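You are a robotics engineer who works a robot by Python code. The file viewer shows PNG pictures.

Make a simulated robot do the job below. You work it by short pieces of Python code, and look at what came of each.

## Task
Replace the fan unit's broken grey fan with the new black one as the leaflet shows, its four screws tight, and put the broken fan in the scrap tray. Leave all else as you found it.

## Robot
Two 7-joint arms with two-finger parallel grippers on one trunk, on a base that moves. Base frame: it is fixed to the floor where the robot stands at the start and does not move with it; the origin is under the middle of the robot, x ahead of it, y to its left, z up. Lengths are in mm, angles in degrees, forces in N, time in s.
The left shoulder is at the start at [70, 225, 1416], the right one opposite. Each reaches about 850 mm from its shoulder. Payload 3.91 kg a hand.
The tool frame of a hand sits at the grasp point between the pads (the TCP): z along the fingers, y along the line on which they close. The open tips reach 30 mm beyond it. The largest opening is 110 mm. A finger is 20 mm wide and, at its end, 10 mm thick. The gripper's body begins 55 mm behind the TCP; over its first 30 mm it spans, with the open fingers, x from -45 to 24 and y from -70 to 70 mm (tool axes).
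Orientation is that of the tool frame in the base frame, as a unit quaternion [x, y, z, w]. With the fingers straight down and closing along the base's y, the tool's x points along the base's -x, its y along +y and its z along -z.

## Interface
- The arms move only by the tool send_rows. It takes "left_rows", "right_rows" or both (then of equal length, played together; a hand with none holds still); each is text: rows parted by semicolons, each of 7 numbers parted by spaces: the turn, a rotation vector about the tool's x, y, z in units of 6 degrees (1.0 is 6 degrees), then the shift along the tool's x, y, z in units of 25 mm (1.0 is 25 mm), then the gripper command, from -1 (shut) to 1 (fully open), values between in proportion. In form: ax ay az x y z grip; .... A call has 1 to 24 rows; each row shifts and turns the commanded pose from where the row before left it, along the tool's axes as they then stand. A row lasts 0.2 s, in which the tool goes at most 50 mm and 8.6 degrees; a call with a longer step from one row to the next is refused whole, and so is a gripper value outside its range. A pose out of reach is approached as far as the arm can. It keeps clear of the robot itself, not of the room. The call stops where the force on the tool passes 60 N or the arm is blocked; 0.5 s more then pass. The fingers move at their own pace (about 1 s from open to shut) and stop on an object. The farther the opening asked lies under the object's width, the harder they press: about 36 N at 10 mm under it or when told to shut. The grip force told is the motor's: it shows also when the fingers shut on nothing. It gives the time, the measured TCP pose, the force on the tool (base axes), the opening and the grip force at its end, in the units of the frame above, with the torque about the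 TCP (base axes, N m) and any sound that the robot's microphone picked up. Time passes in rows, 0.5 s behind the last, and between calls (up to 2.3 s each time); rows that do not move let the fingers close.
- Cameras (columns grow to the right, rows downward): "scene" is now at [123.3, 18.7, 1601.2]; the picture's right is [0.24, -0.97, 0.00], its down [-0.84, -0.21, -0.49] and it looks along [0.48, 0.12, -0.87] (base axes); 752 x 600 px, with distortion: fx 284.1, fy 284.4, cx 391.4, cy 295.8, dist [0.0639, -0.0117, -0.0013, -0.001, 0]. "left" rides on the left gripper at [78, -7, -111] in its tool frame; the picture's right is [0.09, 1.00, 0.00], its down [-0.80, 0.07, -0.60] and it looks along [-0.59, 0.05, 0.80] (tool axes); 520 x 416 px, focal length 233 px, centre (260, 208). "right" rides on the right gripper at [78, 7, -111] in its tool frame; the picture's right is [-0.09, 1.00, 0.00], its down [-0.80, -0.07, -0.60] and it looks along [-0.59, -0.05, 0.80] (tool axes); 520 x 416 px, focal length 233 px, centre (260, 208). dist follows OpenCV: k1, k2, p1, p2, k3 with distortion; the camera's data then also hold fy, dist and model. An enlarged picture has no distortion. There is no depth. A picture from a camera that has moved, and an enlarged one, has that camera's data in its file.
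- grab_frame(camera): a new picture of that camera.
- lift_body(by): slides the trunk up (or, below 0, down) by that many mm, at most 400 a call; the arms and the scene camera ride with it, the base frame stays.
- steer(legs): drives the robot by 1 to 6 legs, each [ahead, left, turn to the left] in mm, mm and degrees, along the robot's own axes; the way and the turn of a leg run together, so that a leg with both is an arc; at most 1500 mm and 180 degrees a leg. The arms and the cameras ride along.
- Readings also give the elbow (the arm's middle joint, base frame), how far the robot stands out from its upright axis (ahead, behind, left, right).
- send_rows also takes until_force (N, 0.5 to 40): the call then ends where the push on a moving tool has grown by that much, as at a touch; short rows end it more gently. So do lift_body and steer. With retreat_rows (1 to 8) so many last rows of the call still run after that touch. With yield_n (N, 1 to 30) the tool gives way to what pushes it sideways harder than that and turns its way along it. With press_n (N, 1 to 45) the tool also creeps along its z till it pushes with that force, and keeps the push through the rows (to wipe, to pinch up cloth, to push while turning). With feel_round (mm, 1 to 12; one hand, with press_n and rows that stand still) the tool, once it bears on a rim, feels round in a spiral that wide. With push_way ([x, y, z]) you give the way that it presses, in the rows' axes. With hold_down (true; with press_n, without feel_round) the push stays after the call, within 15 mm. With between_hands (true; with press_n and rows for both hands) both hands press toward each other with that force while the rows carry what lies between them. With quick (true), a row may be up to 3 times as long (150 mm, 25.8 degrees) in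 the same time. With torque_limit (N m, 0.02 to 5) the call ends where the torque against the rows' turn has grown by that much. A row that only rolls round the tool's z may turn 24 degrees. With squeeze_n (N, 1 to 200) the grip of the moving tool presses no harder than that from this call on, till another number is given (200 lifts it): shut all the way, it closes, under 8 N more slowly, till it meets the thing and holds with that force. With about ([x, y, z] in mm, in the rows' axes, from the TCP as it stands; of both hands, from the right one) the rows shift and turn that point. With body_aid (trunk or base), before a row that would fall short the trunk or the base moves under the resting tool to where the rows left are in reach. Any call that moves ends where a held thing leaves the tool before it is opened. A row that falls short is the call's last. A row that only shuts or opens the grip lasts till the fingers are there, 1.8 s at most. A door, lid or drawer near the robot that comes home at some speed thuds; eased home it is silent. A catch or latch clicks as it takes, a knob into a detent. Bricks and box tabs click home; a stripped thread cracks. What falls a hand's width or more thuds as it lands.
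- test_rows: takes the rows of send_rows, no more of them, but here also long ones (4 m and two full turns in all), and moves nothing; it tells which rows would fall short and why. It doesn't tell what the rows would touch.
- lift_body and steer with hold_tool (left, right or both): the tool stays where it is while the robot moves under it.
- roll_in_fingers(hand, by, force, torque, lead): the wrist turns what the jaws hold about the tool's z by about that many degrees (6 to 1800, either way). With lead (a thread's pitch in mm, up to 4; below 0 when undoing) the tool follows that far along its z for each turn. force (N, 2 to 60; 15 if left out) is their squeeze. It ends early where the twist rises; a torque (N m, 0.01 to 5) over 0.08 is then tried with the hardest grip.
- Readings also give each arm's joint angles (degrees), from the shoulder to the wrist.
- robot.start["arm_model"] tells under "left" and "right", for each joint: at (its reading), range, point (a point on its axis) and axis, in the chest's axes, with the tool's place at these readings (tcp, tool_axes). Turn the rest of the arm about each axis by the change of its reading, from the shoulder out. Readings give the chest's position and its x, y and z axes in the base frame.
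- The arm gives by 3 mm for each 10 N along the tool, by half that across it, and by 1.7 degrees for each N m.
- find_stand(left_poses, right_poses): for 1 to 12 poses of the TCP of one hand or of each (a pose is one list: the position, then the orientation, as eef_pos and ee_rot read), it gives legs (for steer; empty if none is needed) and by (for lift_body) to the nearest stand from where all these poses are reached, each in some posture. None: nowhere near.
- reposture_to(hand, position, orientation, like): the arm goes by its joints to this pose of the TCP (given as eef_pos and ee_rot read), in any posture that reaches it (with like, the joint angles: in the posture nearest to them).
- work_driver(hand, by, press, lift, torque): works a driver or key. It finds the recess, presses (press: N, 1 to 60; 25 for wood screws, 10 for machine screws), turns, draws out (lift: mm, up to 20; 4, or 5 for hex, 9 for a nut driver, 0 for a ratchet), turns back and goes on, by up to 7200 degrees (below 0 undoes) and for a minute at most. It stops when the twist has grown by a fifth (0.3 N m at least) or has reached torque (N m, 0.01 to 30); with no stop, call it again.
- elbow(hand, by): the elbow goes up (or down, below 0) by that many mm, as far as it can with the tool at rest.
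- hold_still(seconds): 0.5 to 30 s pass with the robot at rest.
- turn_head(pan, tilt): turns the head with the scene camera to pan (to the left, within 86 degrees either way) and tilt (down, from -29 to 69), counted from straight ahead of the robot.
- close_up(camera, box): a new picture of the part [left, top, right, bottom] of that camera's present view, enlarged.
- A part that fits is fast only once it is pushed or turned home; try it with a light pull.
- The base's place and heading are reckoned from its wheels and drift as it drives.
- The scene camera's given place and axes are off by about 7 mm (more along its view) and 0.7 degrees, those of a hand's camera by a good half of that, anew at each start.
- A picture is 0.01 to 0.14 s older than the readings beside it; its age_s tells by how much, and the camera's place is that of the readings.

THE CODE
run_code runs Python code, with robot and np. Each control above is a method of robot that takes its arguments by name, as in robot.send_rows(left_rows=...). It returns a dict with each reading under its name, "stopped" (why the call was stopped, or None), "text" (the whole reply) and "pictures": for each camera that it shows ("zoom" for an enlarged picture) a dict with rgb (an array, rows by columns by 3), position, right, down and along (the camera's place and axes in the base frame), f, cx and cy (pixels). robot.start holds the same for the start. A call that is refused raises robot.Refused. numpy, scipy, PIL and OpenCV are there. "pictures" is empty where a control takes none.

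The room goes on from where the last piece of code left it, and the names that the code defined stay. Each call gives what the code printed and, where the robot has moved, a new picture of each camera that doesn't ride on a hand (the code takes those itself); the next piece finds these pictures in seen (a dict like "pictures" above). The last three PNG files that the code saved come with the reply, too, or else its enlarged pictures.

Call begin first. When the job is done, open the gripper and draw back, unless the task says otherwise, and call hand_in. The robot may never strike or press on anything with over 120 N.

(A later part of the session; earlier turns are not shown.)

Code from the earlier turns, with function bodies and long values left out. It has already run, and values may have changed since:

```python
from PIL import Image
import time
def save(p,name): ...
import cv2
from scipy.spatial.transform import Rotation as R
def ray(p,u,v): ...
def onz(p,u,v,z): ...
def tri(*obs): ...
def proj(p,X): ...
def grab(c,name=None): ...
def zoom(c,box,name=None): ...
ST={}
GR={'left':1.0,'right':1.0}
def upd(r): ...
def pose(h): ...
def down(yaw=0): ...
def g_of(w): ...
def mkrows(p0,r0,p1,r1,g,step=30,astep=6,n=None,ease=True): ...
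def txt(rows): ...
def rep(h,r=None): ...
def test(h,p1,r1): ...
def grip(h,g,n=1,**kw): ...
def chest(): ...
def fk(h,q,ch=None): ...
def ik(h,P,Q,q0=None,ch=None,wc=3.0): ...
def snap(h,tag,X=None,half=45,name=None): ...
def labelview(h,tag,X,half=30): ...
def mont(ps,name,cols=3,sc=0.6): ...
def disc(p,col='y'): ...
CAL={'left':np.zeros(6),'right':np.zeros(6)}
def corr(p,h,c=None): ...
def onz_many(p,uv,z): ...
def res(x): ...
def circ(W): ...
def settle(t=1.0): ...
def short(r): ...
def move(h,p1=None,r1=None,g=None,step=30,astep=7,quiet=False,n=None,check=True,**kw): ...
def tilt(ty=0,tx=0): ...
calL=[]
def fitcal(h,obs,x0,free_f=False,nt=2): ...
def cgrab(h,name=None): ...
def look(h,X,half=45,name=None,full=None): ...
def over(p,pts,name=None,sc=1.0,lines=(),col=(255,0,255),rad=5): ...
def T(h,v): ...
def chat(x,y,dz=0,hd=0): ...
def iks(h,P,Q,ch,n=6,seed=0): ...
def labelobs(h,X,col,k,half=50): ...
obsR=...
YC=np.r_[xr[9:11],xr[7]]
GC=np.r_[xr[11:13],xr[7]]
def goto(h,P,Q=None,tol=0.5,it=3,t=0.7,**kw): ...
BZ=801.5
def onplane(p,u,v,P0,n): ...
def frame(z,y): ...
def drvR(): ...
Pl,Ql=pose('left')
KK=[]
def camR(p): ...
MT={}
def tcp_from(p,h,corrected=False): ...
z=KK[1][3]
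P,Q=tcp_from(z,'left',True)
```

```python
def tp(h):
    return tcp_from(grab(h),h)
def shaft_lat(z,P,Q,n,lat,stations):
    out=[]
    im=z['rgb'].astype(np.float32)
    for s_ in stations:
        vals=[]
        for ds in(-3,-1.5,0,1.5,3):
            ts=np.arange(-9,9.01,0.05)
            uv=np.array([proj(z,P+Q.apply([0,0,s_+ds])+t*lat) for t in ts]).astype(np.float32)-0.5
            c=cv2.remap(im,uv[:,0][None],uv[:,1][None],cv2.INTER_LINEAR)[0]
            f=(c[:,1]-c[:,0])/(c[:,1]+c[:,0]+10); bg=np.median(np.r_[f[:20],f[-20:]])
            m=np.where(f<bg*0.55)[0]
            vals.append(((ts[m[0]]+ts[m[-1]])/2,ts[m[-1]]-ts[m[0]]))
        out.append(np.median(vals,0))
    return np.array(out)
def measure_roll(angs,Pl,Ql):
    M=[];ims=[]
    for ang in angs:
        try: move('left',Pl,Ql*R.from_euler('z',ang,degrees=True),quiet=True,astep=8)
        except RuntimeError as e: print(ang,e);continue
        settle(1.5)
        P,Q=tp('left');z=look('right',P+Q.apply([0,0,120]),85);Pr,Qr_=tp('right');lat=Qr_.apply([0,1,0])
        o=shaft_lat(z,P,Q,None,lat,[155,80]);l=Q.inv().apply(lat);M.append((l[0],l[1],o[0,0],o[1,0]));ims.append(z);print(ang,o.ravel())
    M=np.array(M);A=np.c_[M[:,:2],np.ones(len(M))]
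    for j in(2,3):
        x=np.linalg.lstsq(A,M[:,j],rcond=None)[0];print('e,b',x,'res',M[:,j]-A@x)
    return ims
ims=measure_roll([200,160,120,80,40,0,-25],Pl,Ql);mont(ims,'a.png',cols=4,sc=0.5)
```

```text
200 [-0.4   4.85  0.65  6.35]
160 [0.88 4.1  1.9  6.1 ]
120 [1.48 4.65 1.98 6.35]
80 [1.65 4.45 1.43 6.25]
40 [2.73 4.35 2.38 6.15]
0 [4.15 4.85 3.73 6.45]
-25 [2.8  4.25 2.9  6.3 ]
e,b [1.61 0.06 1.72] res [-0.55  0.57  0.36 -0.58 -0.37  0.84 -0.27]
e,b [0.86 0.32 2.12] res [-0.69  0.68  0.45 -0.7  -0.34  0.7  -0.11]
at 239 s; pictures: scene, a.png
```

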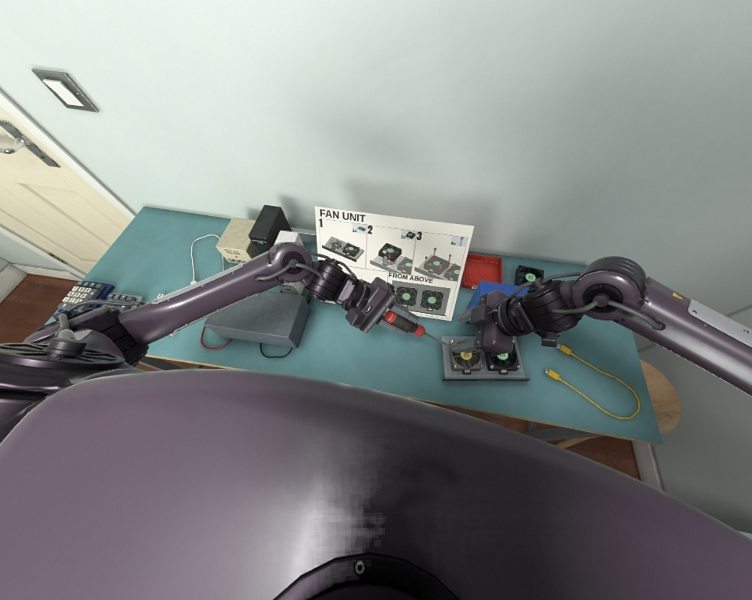

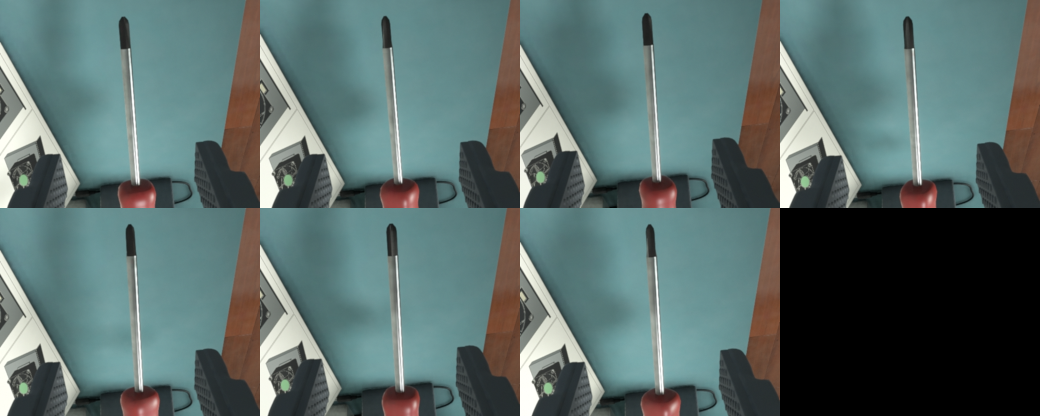

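```python
tipL=np.array([1.7,0.1,167.7])
ux=np.array([np.cos(np.radians(14.4)),np.sin(np.radians(14.4)),0]);uy=np.array([-ux[1],ux[0],0])
SC={n:YC+35.75*(a*ux+b*uy)+[0,0,3] for n,(a,b) in dict(FL=(-1,1),FR=(-1,-1),BL=(1,1),BR=(1,-1)).items()};print(SC)
for bx,by,dz in((132,325,0),(132,240,0),(90,220,0)):
    ch=chat(bx,by,dz);print('stand',bx,by)
    for n in('FL','BR'):
        q,e=iks('left',SC[n]+[0,0,173],down(0),ch,5);print('  L',n,q.round(0),round(e,1),fk('left',q,ch)[2][3].round(0))
        q,e=iks('right',SC[n]+[0,0,30],down(104),ch,5);print('  R',n,q.round(0),round(e,1),fk('right',q,ch)[2][3].round(0))
    q,e=iks('right',[735,-30,860],down(0),ch,5);print('  R block',q.round(0),round(e,1))
```

```text
{'FL': array([497.17, 212.97, 840.34]), 'FR': array([514.95, 143.72, 840.34]), 'BL': array([566.42, 230.75, 840.34]), 'BR': array([584.2 , 161.5 , 840.34])}
stand 132 325
  L FL [  13.   -9.  -54.   89.   20. -105.   35.] 0.0 [ 278.  485. 1132.]
  R FL [ -6.   7. -17.  92. -41. -83. -46.] 0.0 [ 188.   69. 1117.]
  L BR [ 25. -23. -40.  64.  -0. -97.  45.] 3.4 [ 329.  420. 1177.]
  R BR [  8.   6.  -8.  77. -47. -81. -50.] 0.0 [ 261.   73. 1122.]
  R block [ 48.  10.   9.  14.  -1. -63. -13.] 0.5
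stand 132 240
  L FL [   7.    1.  -47.  103.   19. -107.   29.] 0.0 [ 249.  456. 1119.]
  R FL [  2.   4. -31.  85. -40. -83. -33.] 0.0 [ 228.    2. 1117.]
  L BR [  20.  -12.  -42.   79.   22. -103.   22.] 0.0 [ 314.  387. 1148.]
  R BR [ 14.   3. -21.  71. -48. -79. -37.] 0.0 [ 290.    5. 1129.]
  R block [ 41.   6.  -1.  27. -14. -67.  10.] 0.0
stand 90 220
  L FL [  10.   -1.  -42.   98.   22. -107.   21.] 0.0 [ 225.  428. 1123.]
  R FL [ 12.   1. -32.  74. -45. -80. -28.] 0.0 [ 236.    1. 1126.]
  L BR [  24.  -14.  -35.   73.   18. -101.   20.] 0.0 [ 291.  361. 1159.]
  R BR [ 26.   2. -27.  56. -51. -73. -30.] 0.0 [ 306.   -6. 1154.]
  R block [ 53.   2.   1.   7.  -0. -59.  -2.] 19.6
at 239 s; pictures: none, as the robot has not moved
```

```python
Pr,Qr_=pose('right')
move('right',[490,120,1040],tilt(-10,20)*down(90),quiet=True)
move('right',[480,60,980],tilt(-10,20)*down(100))
move('left',[500,430,1070],tilt(0,-30)*down(-10))
print(test('left',[490,400,1050],down(-10)))
print(ST['left_elbow'])
r=upd(robot.lift_body(by=20));rep('left',r)
r=upd(robot.steer(legs=[[0,-95,0]]));print(ST['robot x, y, heading']);rep('left',r);rep('right')
```

```text
right p [482.3  63.9 979.4] z [ 0.17  0.35 -0.92] y [-0.96 -0.16 -0.23] F [0.1, -0.5, 0.3] T [0.0, -0.01, 0.0] w 60.4 gf 0.1 J [45.0, 79.8, -83.4, 117.2, -39.5, -9.2, 13.1] 
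left p [ 500.   430.9 1070.2] z [ 0.   -0.5  -0.87] y [ 0.17  0.85 -0.49] F [0.5, -0.8, -1.1] T [0.01, -0.02, 0.01] w 29.1 gf 36.1 J [34.1, 55.5, -49.3, 120.5, -71.8, -10.2, 127.7] 
every row is in reach
[318.8, 785.1, 1276.4]
left p [ 501.   430.8 1088.4] z [ 0.   -0.5  -0.87] y [ 0.17  0.85 -0.49] F [-0.5, -0.3, -1.5] T [-0.01, -0.01, 0.03] w 29.1 gf 36.0 J [34.7, 55.8, -49.6, 120.8, -71.8, -9.8, 128.2] 
[133.2, 227.3, -0.7]
left p [ 499.1  330.6 1089.7] z [ 0.   -0.5  -0.87] y [ 0.17  0.85 -0.49] F [-0.2, 0.5, -1.1] T [0.04, 0.01, -0.01] w 29.1 gf 36.2 J [34.8, 55.7, -49.6, 120.8, -71.8, -9.8, 128.4] 
right p [481.4 -34.6 999.5] z [ 0.16  0.35 -0.92] y [-0.96 -0.15 -0.23] F [-0.1, -1.4, 0.3] T [0.04, 0.02, -0.01] w 60.4 gf 0.1 J [47.7, 80.2, -85.9, 117.8, -39.5, -9.1, 13.7]
at 247 s; pictures: scene
```

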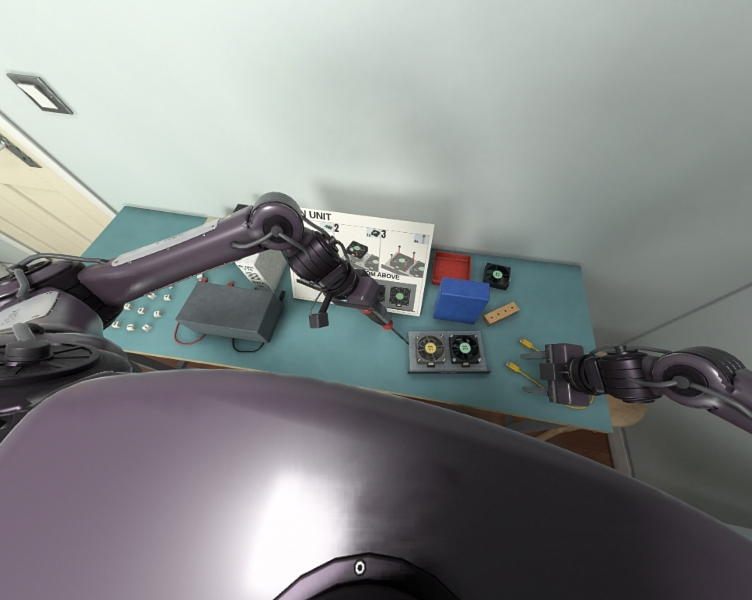

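```python
move('left',[510,270,1070],tilt(0,-12)*down(-35))
move('left',[530,215,1050],down(-50));settle(1.5)
print(ST['left_elbow'],[l for l in robot.hold_still(seconds=0.5)['text'].split('\n') if 'allow' in l])
p=cgrab('left');over(p,list(SC.values()),'a.png',sc=2)
V1={n:look('left',SC[n],22,full=p) for n in SC}
mont([over(V1[n],[SC[n]]) for n in SC],'b.png',cols=2,sc=1)
```

```text
left p [ 510.1  273.1 1069.4] z [-0.   -0.21 -0.98] y [ 0.57  0.8  -0.17] F [0.3, 0.0, -1.3] T [-0.02, 0.02, 0.0] w 29.1 gf 35.7 J [63.6, 35.2, -81.0, 111.8, -79.3, -18.9, 126.2] 
left p [ 528.5  214.1 1052. ] z [-0.  0. -1.] y [ 0.77  0.64 -0.  ] F [-0.2, 0.3, -0.6] T [-0.04, -0.01, 0.04] w 29.1 gf 36.2 J [77.1, 12.3, -97.8, 94.0, -80.4, -13.6, 122.0] 
[494.7, 495.0, 1366.8] []
at 251 s; pictures: scene, a.png, b.png
```

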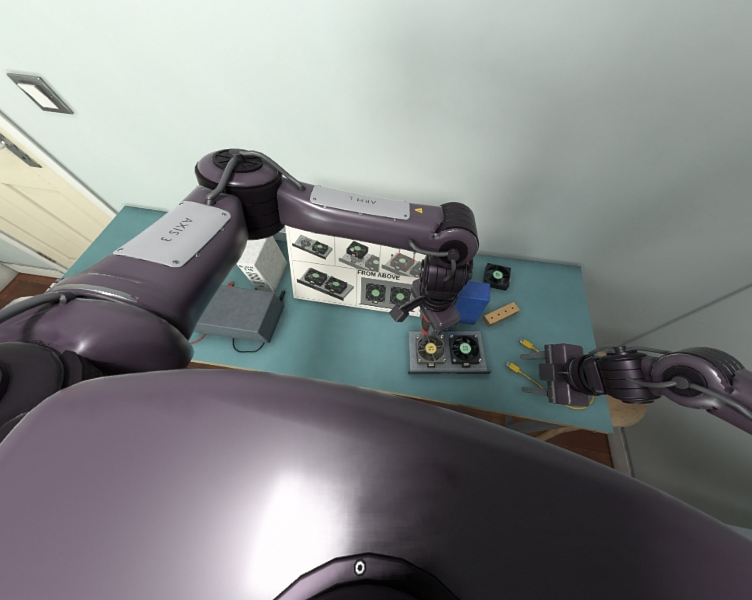

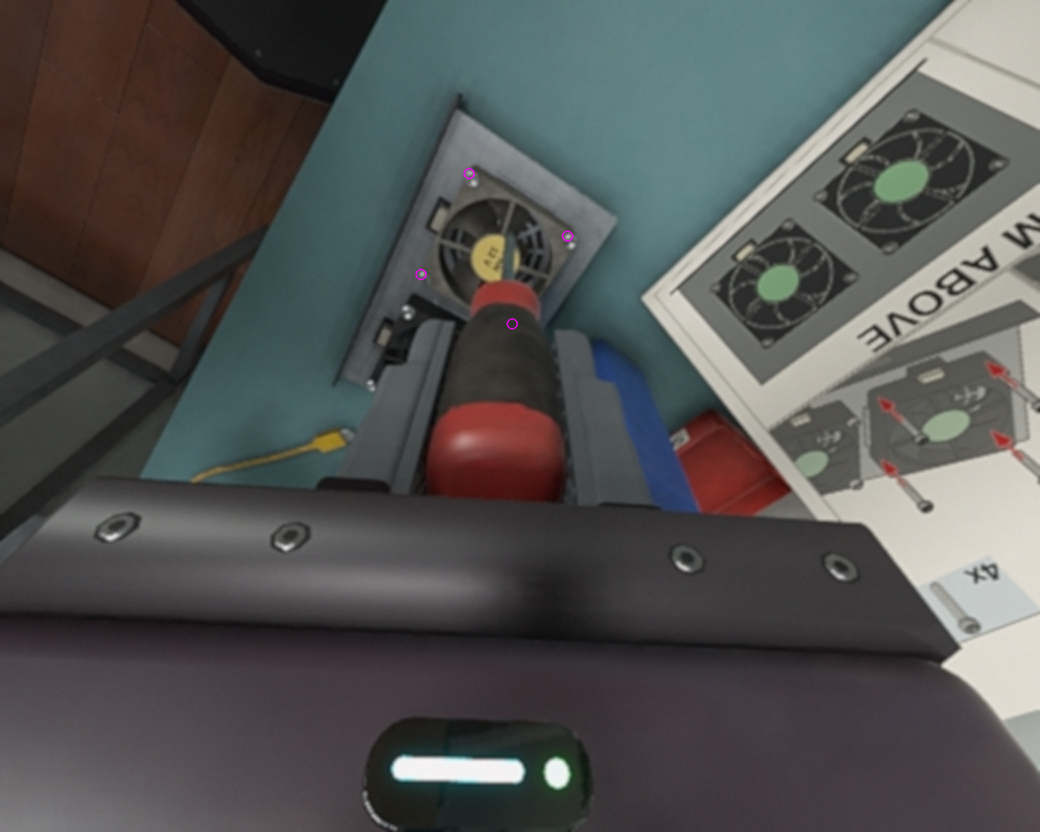

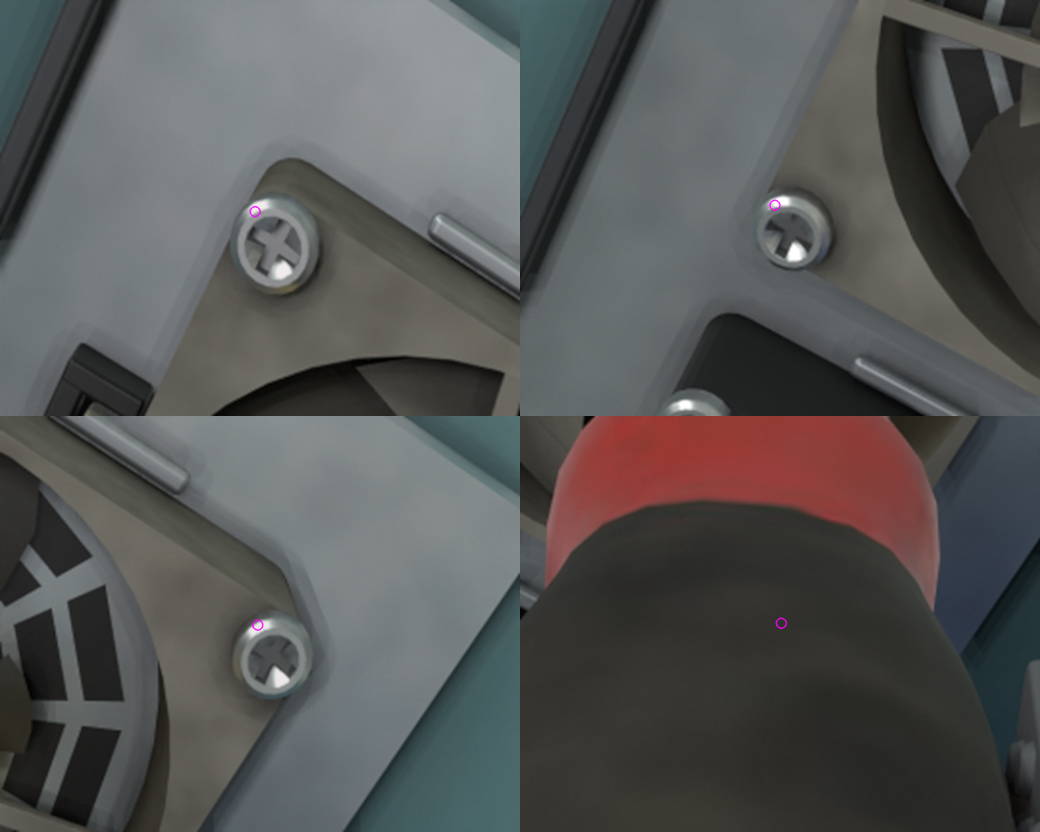

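```python
px1=dict(FL=(272,246),FR=(270,233),BL=(271,244))
for n in px1: print(n,onz(V1[n],*px1[n],841))
move('left',[520,195,1040],down(-110),quiet=True)
move('left',[510,190,1040],down(-170));settle(1.5)
p=cgrab('left');over(p,list(SC.values()),'a.png',sc=2)
V2={n:look('left',SC[n]+[1.5,-3,0],22,full=p) for n in SC}
mont([over(V2[n],[SC[n]]) for n in SC],'b.png',cols=2,sc=1)
```

```text
FL [500.48 211.9  841.  ]
FR [518.17 142.59 841.  ]
BL [570.2  229.32 841.  ]
left p [ 510.4  190.4 1040.8] z [ 0.  0. -1.] y [ 0.17 -0.98 -0.  ] F [1.0, -0.2, -0.2] T [-0.02, 0.0, -0.02] w 29.1 gf 36.6 J [95.0, 0.7, -121.2, 96.7, -58.6, 1.2, 15.6]
at 258 s; pictures: scene, a.png, b.png
```

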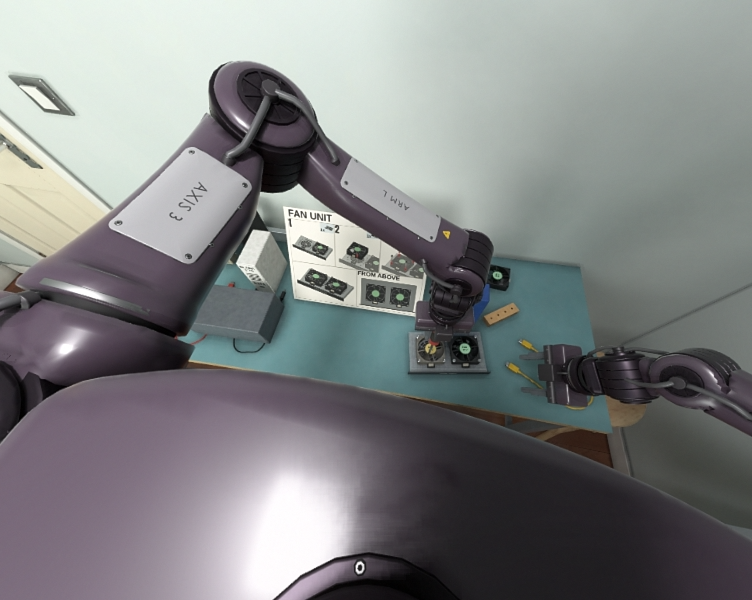

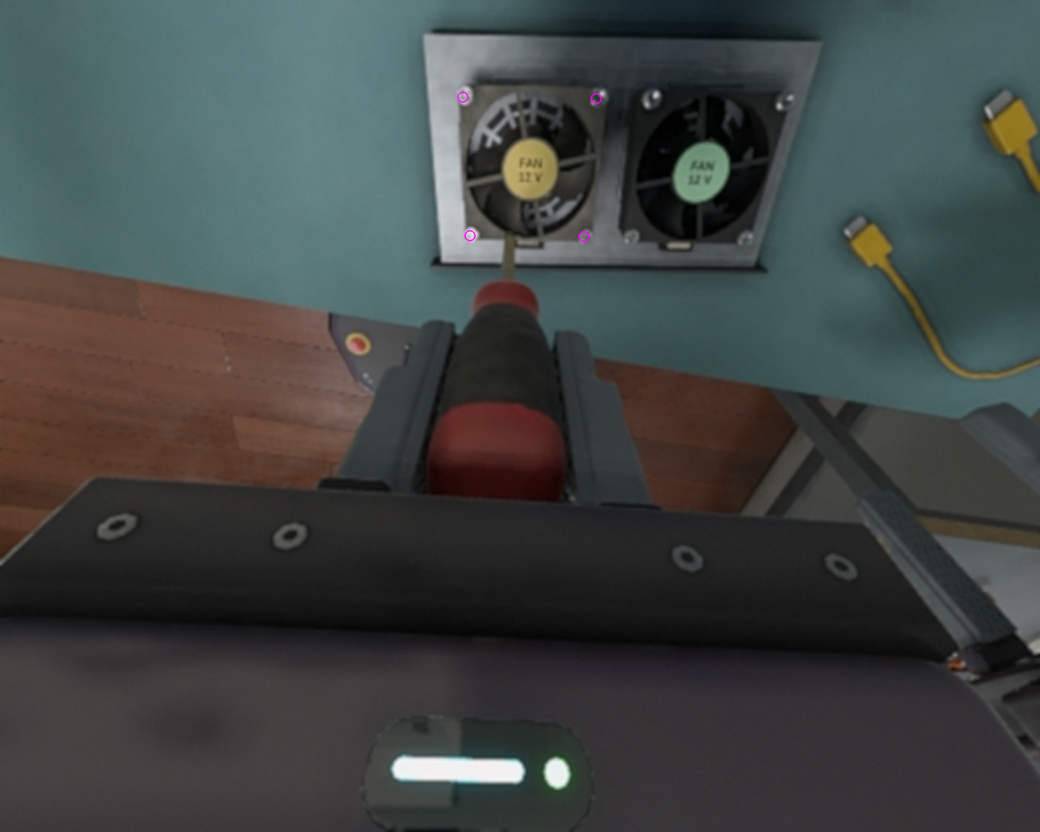

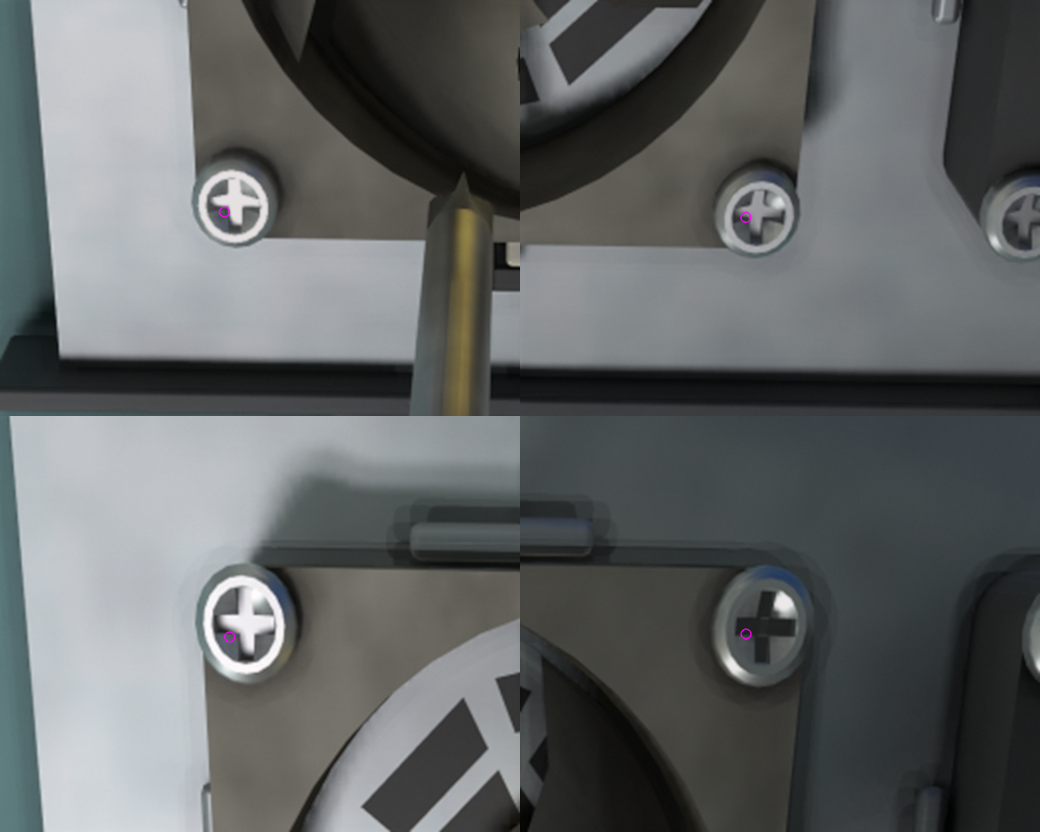

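```python
px2=dict(FL=(233,207),FR=(237,217),BL=(244,210),BR=(244,213))
for n in px1: print(n,tri((V1[n],*px1[n]),(V2[n],*px2[n])))
for n in px2: print(n,onz(V2[n],*px2[n],841))
print('head dia',np.linalg.norm(onz(V2['BL'],196,208,840)-onz(V2['BL'],297,208,840)))
z=look('left',YC,30,full=p);c,rr=circ(onz_many(z,disc(z,'y'),838));print(c,rr)
z=look('left',GC,30,full=p);c2,rr=circ(onz_many(z,disc(z,'g'),838));print(c2,rr,np.degrees(np.arctan2(*(c2-c)*[1,-1])),np.linalg.norm(c2-c))
for n,(u,v) in dict(bl=(424,33),br=(821,41),fl=(441,262),fr=(757,264)).items(): print(n,onz(p,u/2,v/2,812))
```

```text
FL (array([499.9 , 212.46, 846.66]), array([0.5, 0.5]))
FR (array([517.16, 144.58, 847.45]), array([0.61, 0.61]))
BL (array([568.15, 229.58, 847.2 ]), array([0.58, 0.58]))
FL [498.06 212.16 841.  ]
FR [515.41 142.69 841.  ]
BL [567.56 229.58 841.  ]
BR [584.95 160.12 841.  ]
head dia 9.12837229796907
[541.74 186.13] 15.22167626607059
[566.01  88.78] 15.336741524458054 14.00039984739074 100.32754001149453
bl [588.07 259.13 812.  ]
br [641.54  45.89 812.  ]
fl [466.37 229.84 812.  ]
fr [522.33  12.68 812.  ]
at 258 s; pictures: 511_zoom.png, 512_zoom.png
```

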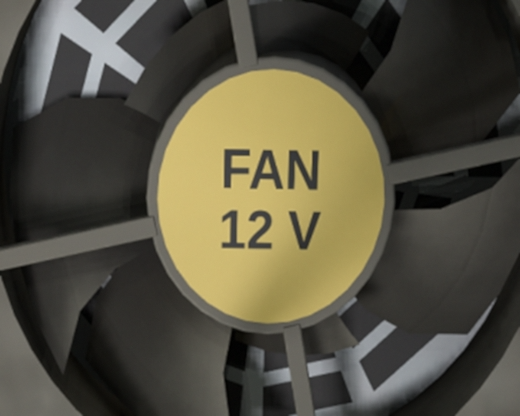

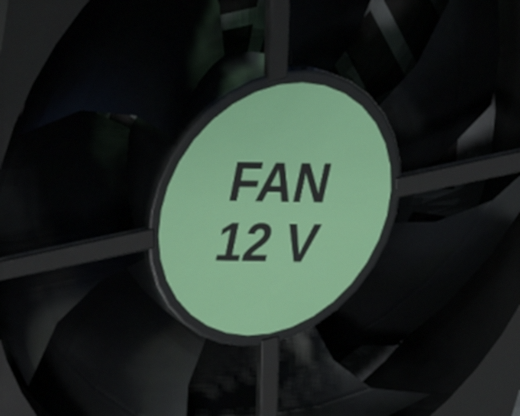

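```python
def setunit(yc,ang,z=838.5):
    global YC,GC,ux,uy,SC,UA
    UA=ang;ux=np.array([np.cos(np.radians(ang)),np.sin(np.radians(ang)),0]);uy=np.array([-ux[1],ux[0],0])
    YC=np.array([yc[0],yc[1],z]);GC=YC-100*uy
    SC={n:YC+35.75*(a*ux+b*uy)+[0,0,3.3] for n,(a,b) in dict(FL=(-1,1),FR=(-1,-1),BL=(1,1),BR=(1,-1)).items()}
setunit([542.5,186.1],14.1)
ez=np.array([0,0,1.])
move('left',[500,270,1050],down(-150))
def holdpose(back=0):
    Q=R.from_rotvec(ux*np.radians(30))*down(90+UA)
    tip=GC-26*uy-12*ez
    return tip-(30+back)*Q.apply([0,0,1]),Q
Ph,Qhh=holdpose(60)
move('right',Ph+[0,0,30],Qhh,g=g_of(98))
goto('right',Ph,Qhh,t=1.2)
p=cgrab('right')
cor=[GC+40*(a*ux+b*uy) for a,b in((1,1),(1,-1),(-1,-1),(-1,1))]
Pf,Qf=holdpose(0)
over(p,[GC,YC]+[Pf+Qf.apply([x,y,30]) for x in(-10,10) for y in(-49,49)],'a.png',sc=2,lines=[(cor[i],cor[(i+1)%4]) for i in range(4)]);print(ST['right_elbow'])
```

```text
left p [ 499.5  270.4 1049. ] z [ 0.01 -0.01 -1.  ] y [ 0.5  -0.87  0.01] F [-0.3, 0.0, -0.2] T [0.01, 0.02, 0.04] w 29.1 gf 36.1 J [95.5, 16.6, -121.1, 110.0, -60.1, -5.2, 31.2] 
right p [582.4  21.7 934.7] z [-0.12  0.48 -0.87] y [-0.97 -0.25  0.  ] F [-0.1, 0.8, -0.2] T [0.02, 0.02, 0.04] w 98.2 gf 0.0 J [54.4, 46.0, -86.1, 73.1, -57.3, 13.4, 7.1] 
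right p [585.4  19.8 906.1] z [-0.12  0.48 -0.87] y [-0.97 -0.24 -0.  ] F [-1.1, -0.1, -0.7] T [0.0, 0.04, -0.01] w 98.2 gf 0.1 J [52.5, 42.6, -87.1, 66.9, -54.9, 14.2, 4.3] 
[387.5, -186.0, 1296.6]
at 266 s; pictures: scene, a.png
```

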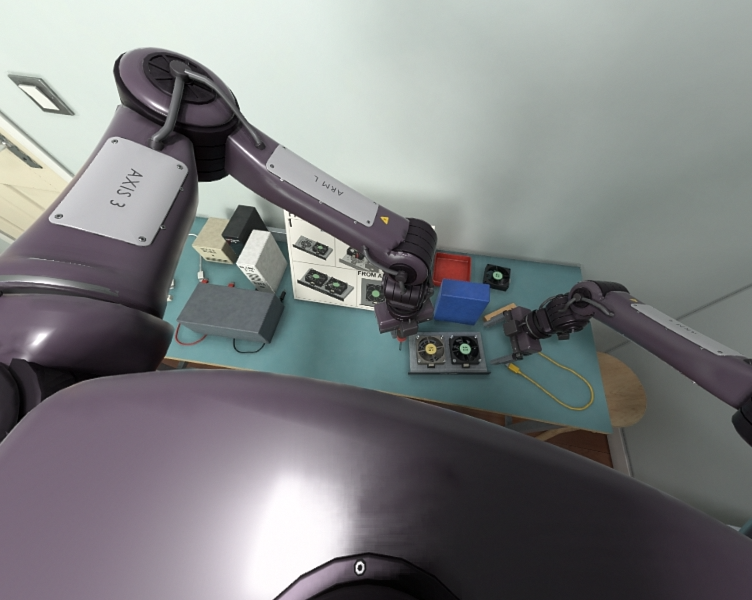

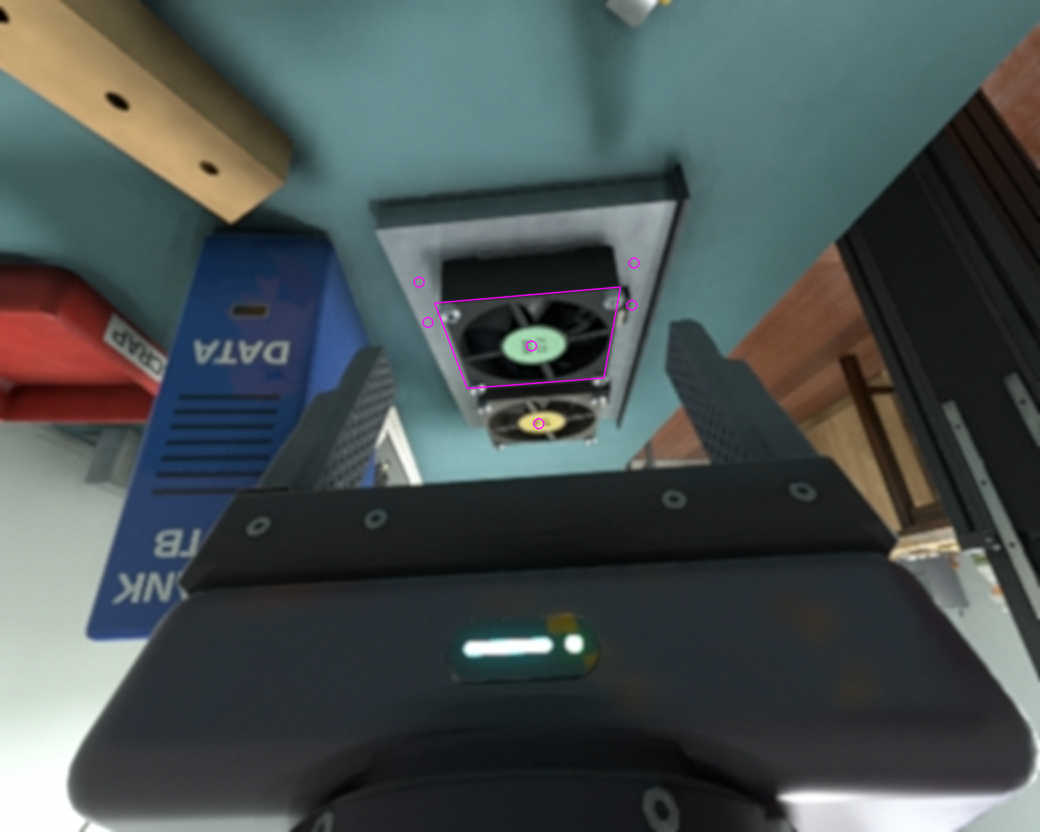

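```python
print('blue corners',onz(p,328/2,237/2,BZ),onz(p,208/2,238/2,BZ))
z=look('right',GC,35,full=p);c2,rr=circ(onz_many(z,disc(z,'g'),838));print(c2-GC[:2],rr)
def servo(h,P,Q,tol=0.5,it=4,off=None,t=1.0,**kw):
    """drive the camera-derived pose of the tool point `off` to P"""
    off=np.zeros(3) if off is None else np.array(off,float);P=np.array(P,float);r=None
    for i in range(it+1):
        p0,r0=tp(h);P1=P-Q.apply(off)
        e=P-(p0+r0.apply(off));ea=np.degrees((r0.inv()*Q).magnitude())
        if (np.linalg.norm(e)<tol and ea<0.4) or i==it: break
        rows=mkrows(p0,r0,P1,Q,GR[h],kw.get('step',20),7)
        k2={a:b for a,b in kw.items() if a!='step'}
        for j in range(0,len(rows),24):
            r=upd(robot.send_rows(**{h+'_rows':txt(rows[j:j+24])},**k2))
            if short(r): raise RuntimeError(str(short(r)))
            if r['stopped']: print('STOP',r['stopped']);rep(h);return r
        settle(t)
    print(h,'servo err',e,round(ea,2),'it',i,'F',ST[h+'_wrist_force'],'J',ST[h+'_joint angles']);return r
Pf,Qf=holdpose(0)
servo('right',holdpose(25)[0],Qf,it=2,until_force=4)
servo('right',Pf,Qf,it=2,step=5,until_force=4)
pa=cgrab('right')
grip('right',-1,squeeze_n=30);settle(1);rep('right')
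pb=cgrab('right');mont([pa,pb],'a.png',cols=2,sc=1)
```

```text
blue corners [664.33  65.08 801.5 ] [716.95  72.28 801.5 ]
[-1.68  0.77] 15.402679214293203
right servo err [-0.41  0.38 -0.43] 0.06 it 2 F [0.1, -0.6, 0.0] J [50.0, 37.8, -88.0, 61.4, -52.1, 14.2, 3.2]
right servo err [ 0.1  -0.65  0.48] 0.09 it 2 F [0.1, -0.1, -0.9] J [48.4, 34.2, -88.8, 57.0, -50.1, 14.3, 2.3]
right p [576.1  49.7 851.7] z [-0.13  0.49 -0.86] y [-0.97 -0.24  0.01] F [-2.6, -0.2, 0.5] T [0.03, -0.02, 0.02] w 80.2 gf 21.0 J [48.4, 33.9, -88.9, 56.5, -50.4, 14.8, 2.2] 
right p [576.2  49.7 851.7] z [-0.13  0.49 -0.86] y [-0.97 -0.25  0.01] F [-4.2, -1.4, 1.7] T [0.0, 0.24, 0.18] w 80.2 gf 29.0 J [48.5, 33.7, -88.9, 56.1, -50.5, 15.1, 2.1]
at 277 s; pictures: scene, a.png
```

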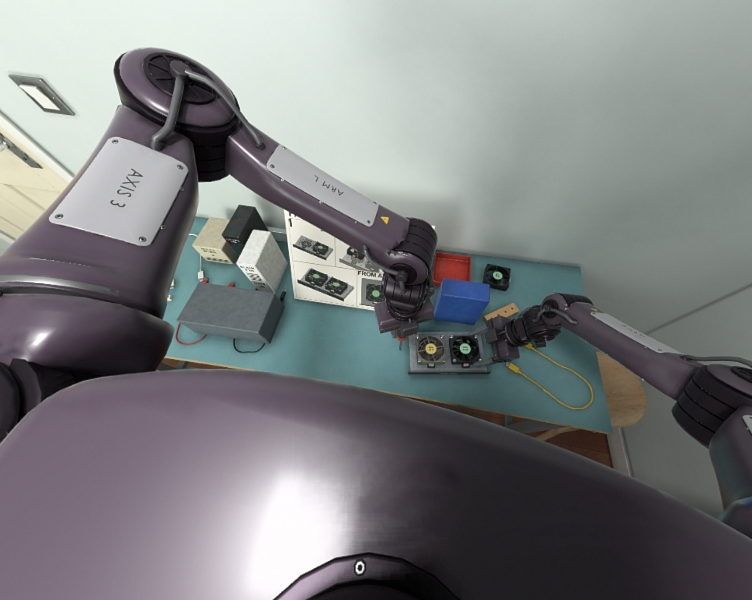

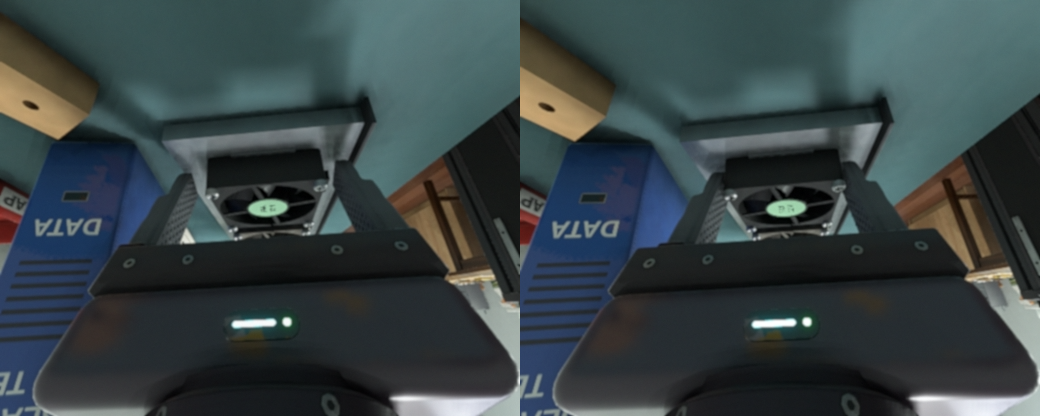

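```python
def hover(n,hgt=8,yaw=-150,ztop=None):
    X=SC[n].copy()
    if ztop is not None:X[2]=ztop
    P,Q=tp('left');tip=P+Q.apply(tipL);Qd=down(yaw)
    if np.linalg.norm(tip[:2]-X[:2])>6 or np.degrees((Q.inv()*Qd).magnitude())>10:
        zs=max(tip[2],868)
        if tip[2]<zs-1: move('left',pose('left')[0]+[0,0,zs-tip[2]],quiet=True,step=10)
        move('left',np.r_[X[:2],868]-Qd.apply(tipL),Qd,quiet=True,step=20,astep=8);settle(0.7)
    servo('left',X+[0,0,hgt],Qd,off=tipL,it=3,step=8,until_force=3)
    z=look('left',X,16);P,Q=tcp_from(z,'left',True);tip=P+Q.apply(tipL)
    im=over(z,[X],sc=1.5);z2=dict(z);z2['rgb']=im;z2['f']=z['f']*1.5;z2['cx']=z['cx']*1.5;z2['cy']=z['cy']*1.5
    im=over(z2,[tip],col=(0,255,0),rad=3,lines=[(tip,P+Q.apply(tipL*0.8))])
    return z,im
z,im=hover('FL',12);Image.fromarray(im).save('a.png')
p=grab('scene');u,v=proj(p,SC['FL']+[0,0,10]);zs=zoom('scene',[u-25,v-20,u+25,v+20],'b.png')
```

```text
left servo err [-0.78  0.79  0.57] 0.4 it 3 F [0.1, 0.1, -0.2] J [90.2, 5.4, -120.4, 99.4, -59.5, -4.6, 33.0]
at 284 s; pictures: scene, a.png, b.png
```

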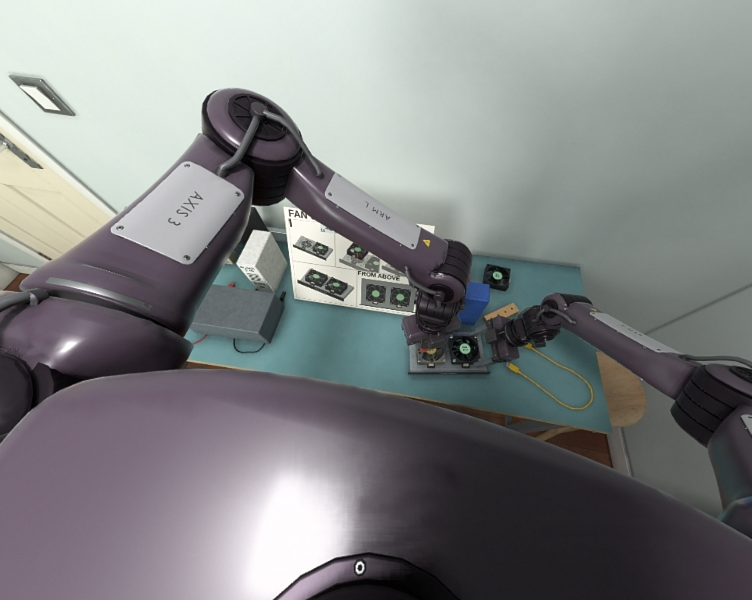

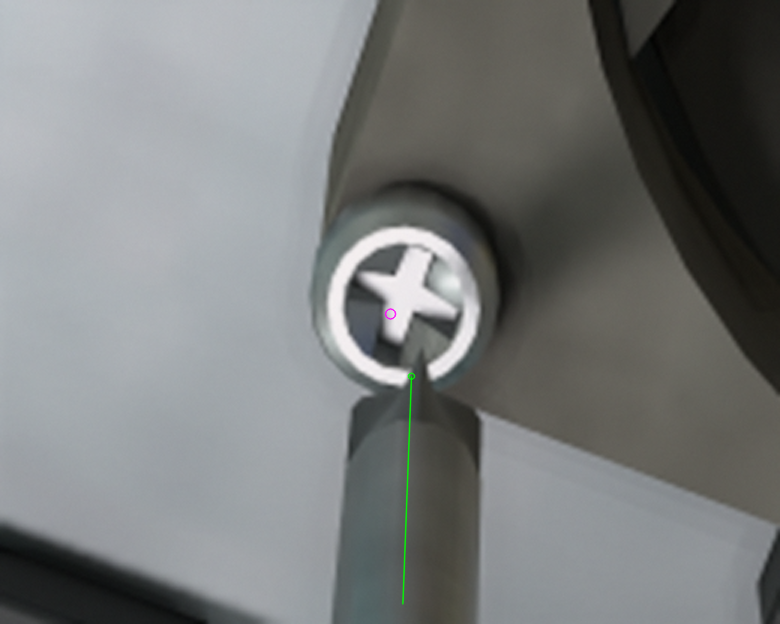

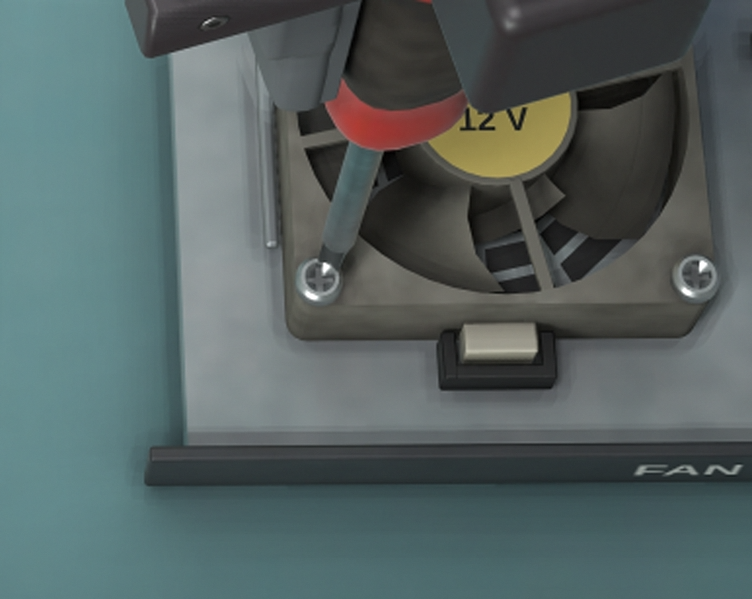

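```python
X=onz(z,404/1.5,304/1.5,841.8);print(X-SC['FL']);setunit((YC+X-SC['FL'])[:2],UA)
z,im=hover('FL',5)
r=upd(robot.work_driver(hand='left',by=-720,press=10,lift=4));print(r['text'])
z2=look('left',SC['FL'],16);mont([im,cv2.resize(z2['rgb'],None,fx=1.5,fy=1.5)],'a.png',cols=2,sc=0.7)
```

```text
[ 0.76 -0.26  0.  ]
left servo err [ 2.88 -0.15 -1.19] 0.48 it 3 F [0.2, -0.3, -1.8] J [89.4, 5.1, -120.7, 98.6, -59.3, -4.8, 33.1]
time_s: 346.9
left_eef_pos: [498.9, 212.3, 1008.2]
left_ee_rot: [0.528, 0.849, -0.003, 0.003]
left_wrist_force: [0.1, 1.4, 0.2]
left_ft_torque: [-0.06, -0.05, 0.01]
left_gripper_width: 29.1
left_finger_force: 36.1
left_joint angles: [65.1, 13.2, -94.0, 93.5, -80.7, -25.0, 105.8]
left_elbow: [473.7, 499.0, 1315.9]
right_eef_pos: [576.6, 51.2, 852.4]
right_ee_rot: [0.761, -0.594, -0.207, -0.158]
right_wrist_force: [-1.2, 0.5, -0.2]
right_ft_torque: [-0.06, -0.06, 0.0]
right_gripper_width: 80.2
right_finger_force: 28.7
right_joint angles: [48.2, 33.2, -88.7, 55.1, -50.5, 15.2, 1.6]
right_elbow: [394.3, -146.7, 1266.9]
trunk travel left (down, up): [-934.0, 6.0]
robot x, y, heading: [133.2, 227.5, -0.6]
stands out: [524.0, 265.0, 331.0, 437.0]
chest position: [136.4, 226.5, 1441.6]
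chest axes: [[0.9999, -0.0093, -0.0043], [0.0093, 1.0, 0.0011], [0.0043, -0.0012, 1.0]]
head pan, tilt: [14.0, 60.3]
turned: -718.0
at 347 s; pictures: scene, a.png
```

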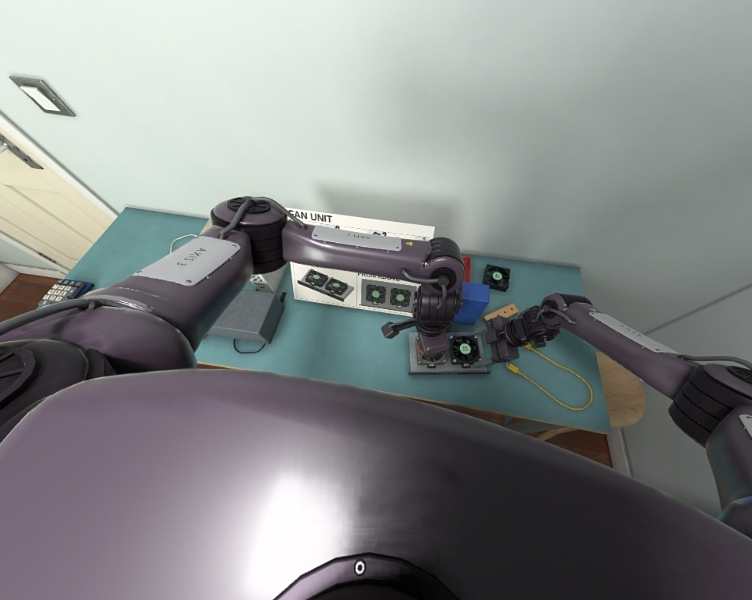

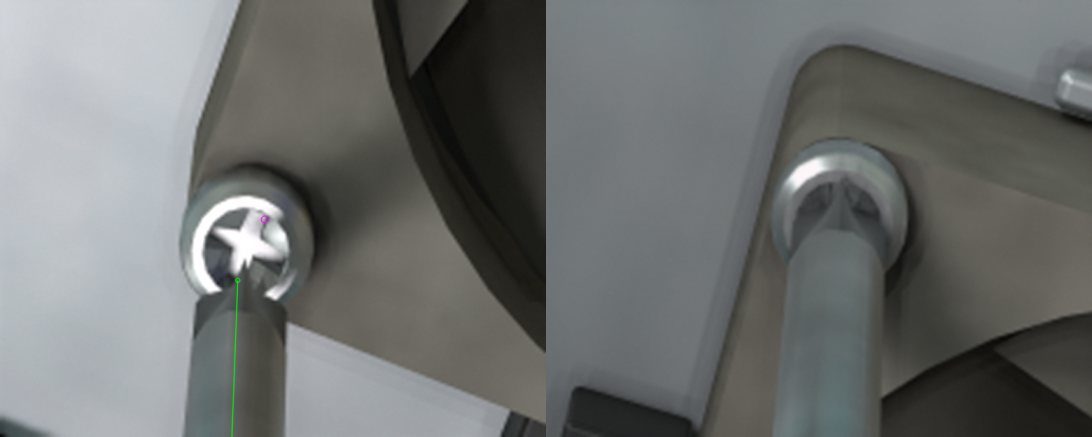

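```python
def sview(X,half=14):
    p=grab('scene');u,v=proj(p,X);return zoom('scene',[u-half,v-half*0.8,u+half,v+half*0.8])
s1=sview(SC['FL'])
t0=time.time()
def wd(by,**kw):
    kw.setdefault('press',10);kw.setdefault('lift',4)
    r=upd(robot.work_driver(hand='left',by=by,**kw))
    L=r['text'].split('\n');i=[j for j,l in enumerate(L) if l.startswith('head pan')][0]
    P,Q=pose('left');print('t',ST['time_s'],'tip',P+Q.apply(tipL),'lean',np.degrees(np.arccos(-Q.apply([0,0,1])[2])).round(1),'F',ST['left_wrist_force'],'w',ST['left_gripper_width'],'J',ST['left_joint angles'],'|',L[i+1:],r['stopped'],[l for l in L[:i] if 'sound' in l or 'heard' in l])
    return r
r=wd(-1440);print(time.time()-t0)
s2=sview(SC['FL']);mont([s1,s2],'a.png',cols=2,sc=0.7)
```

```text
t 401.7 tip [498.14 212.46 847.19] lean 0.6 F [-0.3, 0.2, -0.1] w 29.1 J [65.6, 13.2, -94.3, 93.7, -80.5, -24.6, 86.4] | ['turned: -1002.0'] None []
115.8163673877716
at 402 s; pictures: scene, a.png
```

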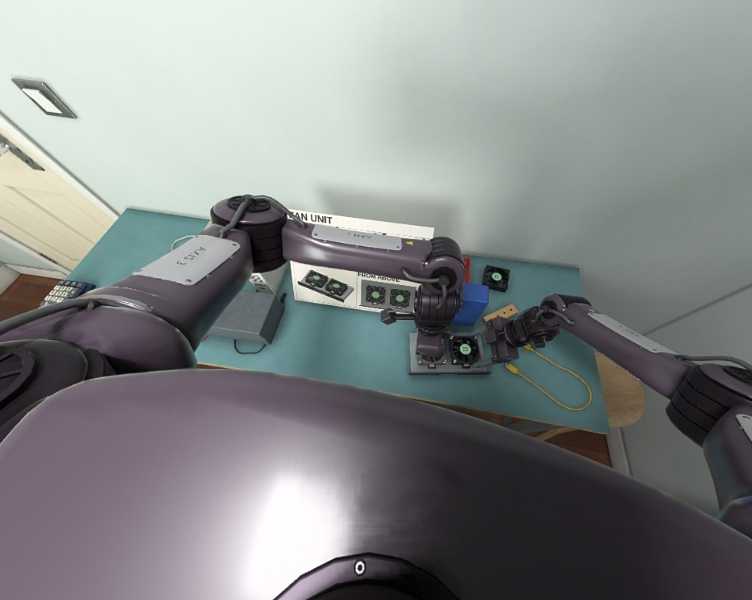

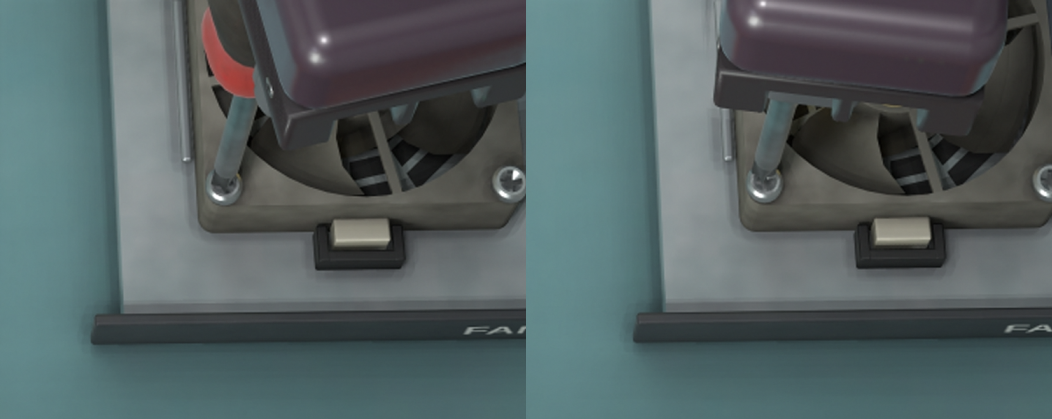

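```python
move('left',pose('left')[0]+[0,0,25],step=8)
move('left',[490,300,1000],tilt(0,-15)*down(-100),step=20);settle(1)
za=look('left',SC['FL'],18);zb=look('right',SC['FL'],40)
mont([over(za,[SC['FL']+[0,0,k] for k in(0,5,10)],rad=2),zb],'a.png',cols=2,sc=1)
```

```text
left p [ 498.3  211.2 1041.2] z [ 0.   -0.01 -1.  ] y [ 0.99  0.12 -0.  ] F [-0.6, 0.1, -0.8] T [0.0, 0.03, 0.01] w 29.1 gf 35.7 J [73.3, 12.8, -98.7, 97.7, -79.0, -18.1, 91.5] 
left p [490.1 300.3 997.8] z [ 0.   -0.26 -0.96] y [ 0.98 -0.17  0.05] F [-0.4, -1.0, 0.0] T [0.03, 0.02, -0.02] w 29.1 gf 36.4 J [71.5, 41.2, -106.6, 112.0, -52.8, -17.7, 53.4]
at 407 s; pictures: scene, a.png
```

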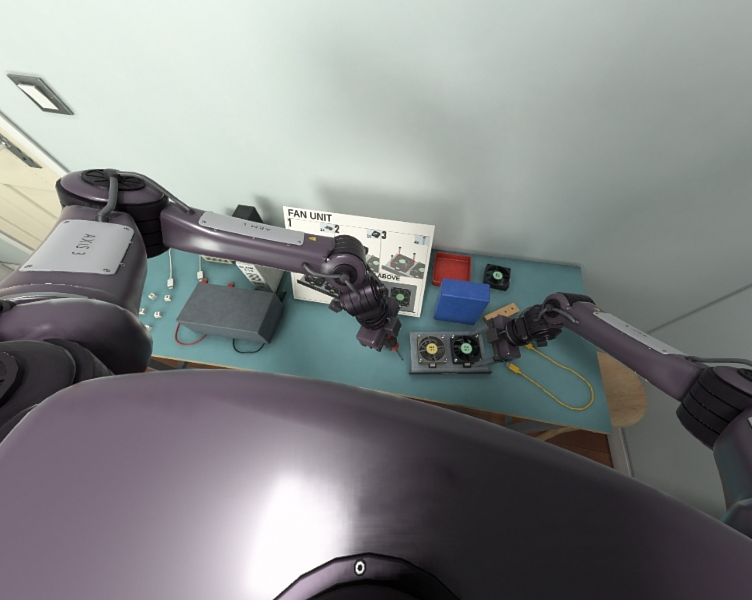

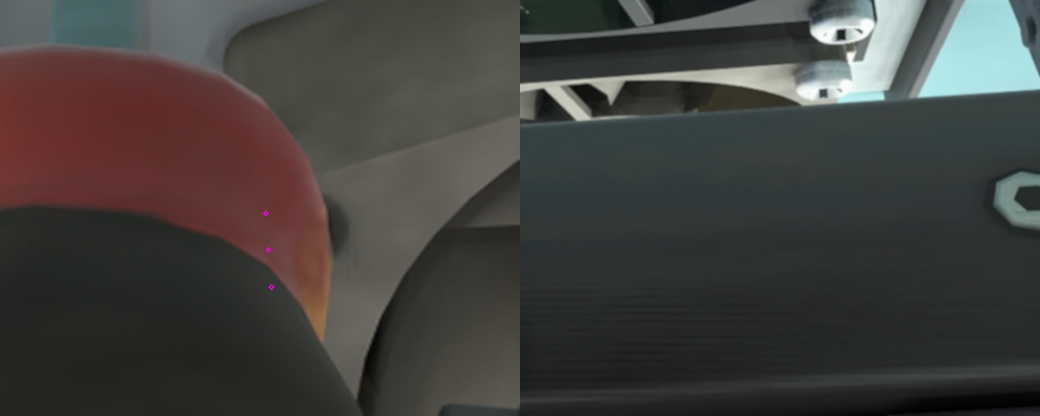

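```python
move('left',[535,330,1005],tilt(0,-15)*down(-100),step=20);settle(1)
za=look('left',SC['FL'],18);zb=look('left',SC['BL'],18)
mont([over(za,[SC['FL']+[0,0,k] for k in(0,5,10)],rad=2),over(zb,[SC['BL']+[0,0,k] for k in(0,5,10)],rad=2)],'a.png',cols=2,sc=1)
```

```text
left p [ 533.1  330.  1007.5] z [ 0.   -0.26 -0.97] y [ 0.98 -0.17  0.04] F [0.2, 0.4, -0.7] T [0.01, -0.01, -0.02] w 29.1 gf 36.2 J [73.9, 44.1, -104.9, 106.5, -54.3, -10.7, 47.5]
at 409 s; pictures: scene, a.png
```

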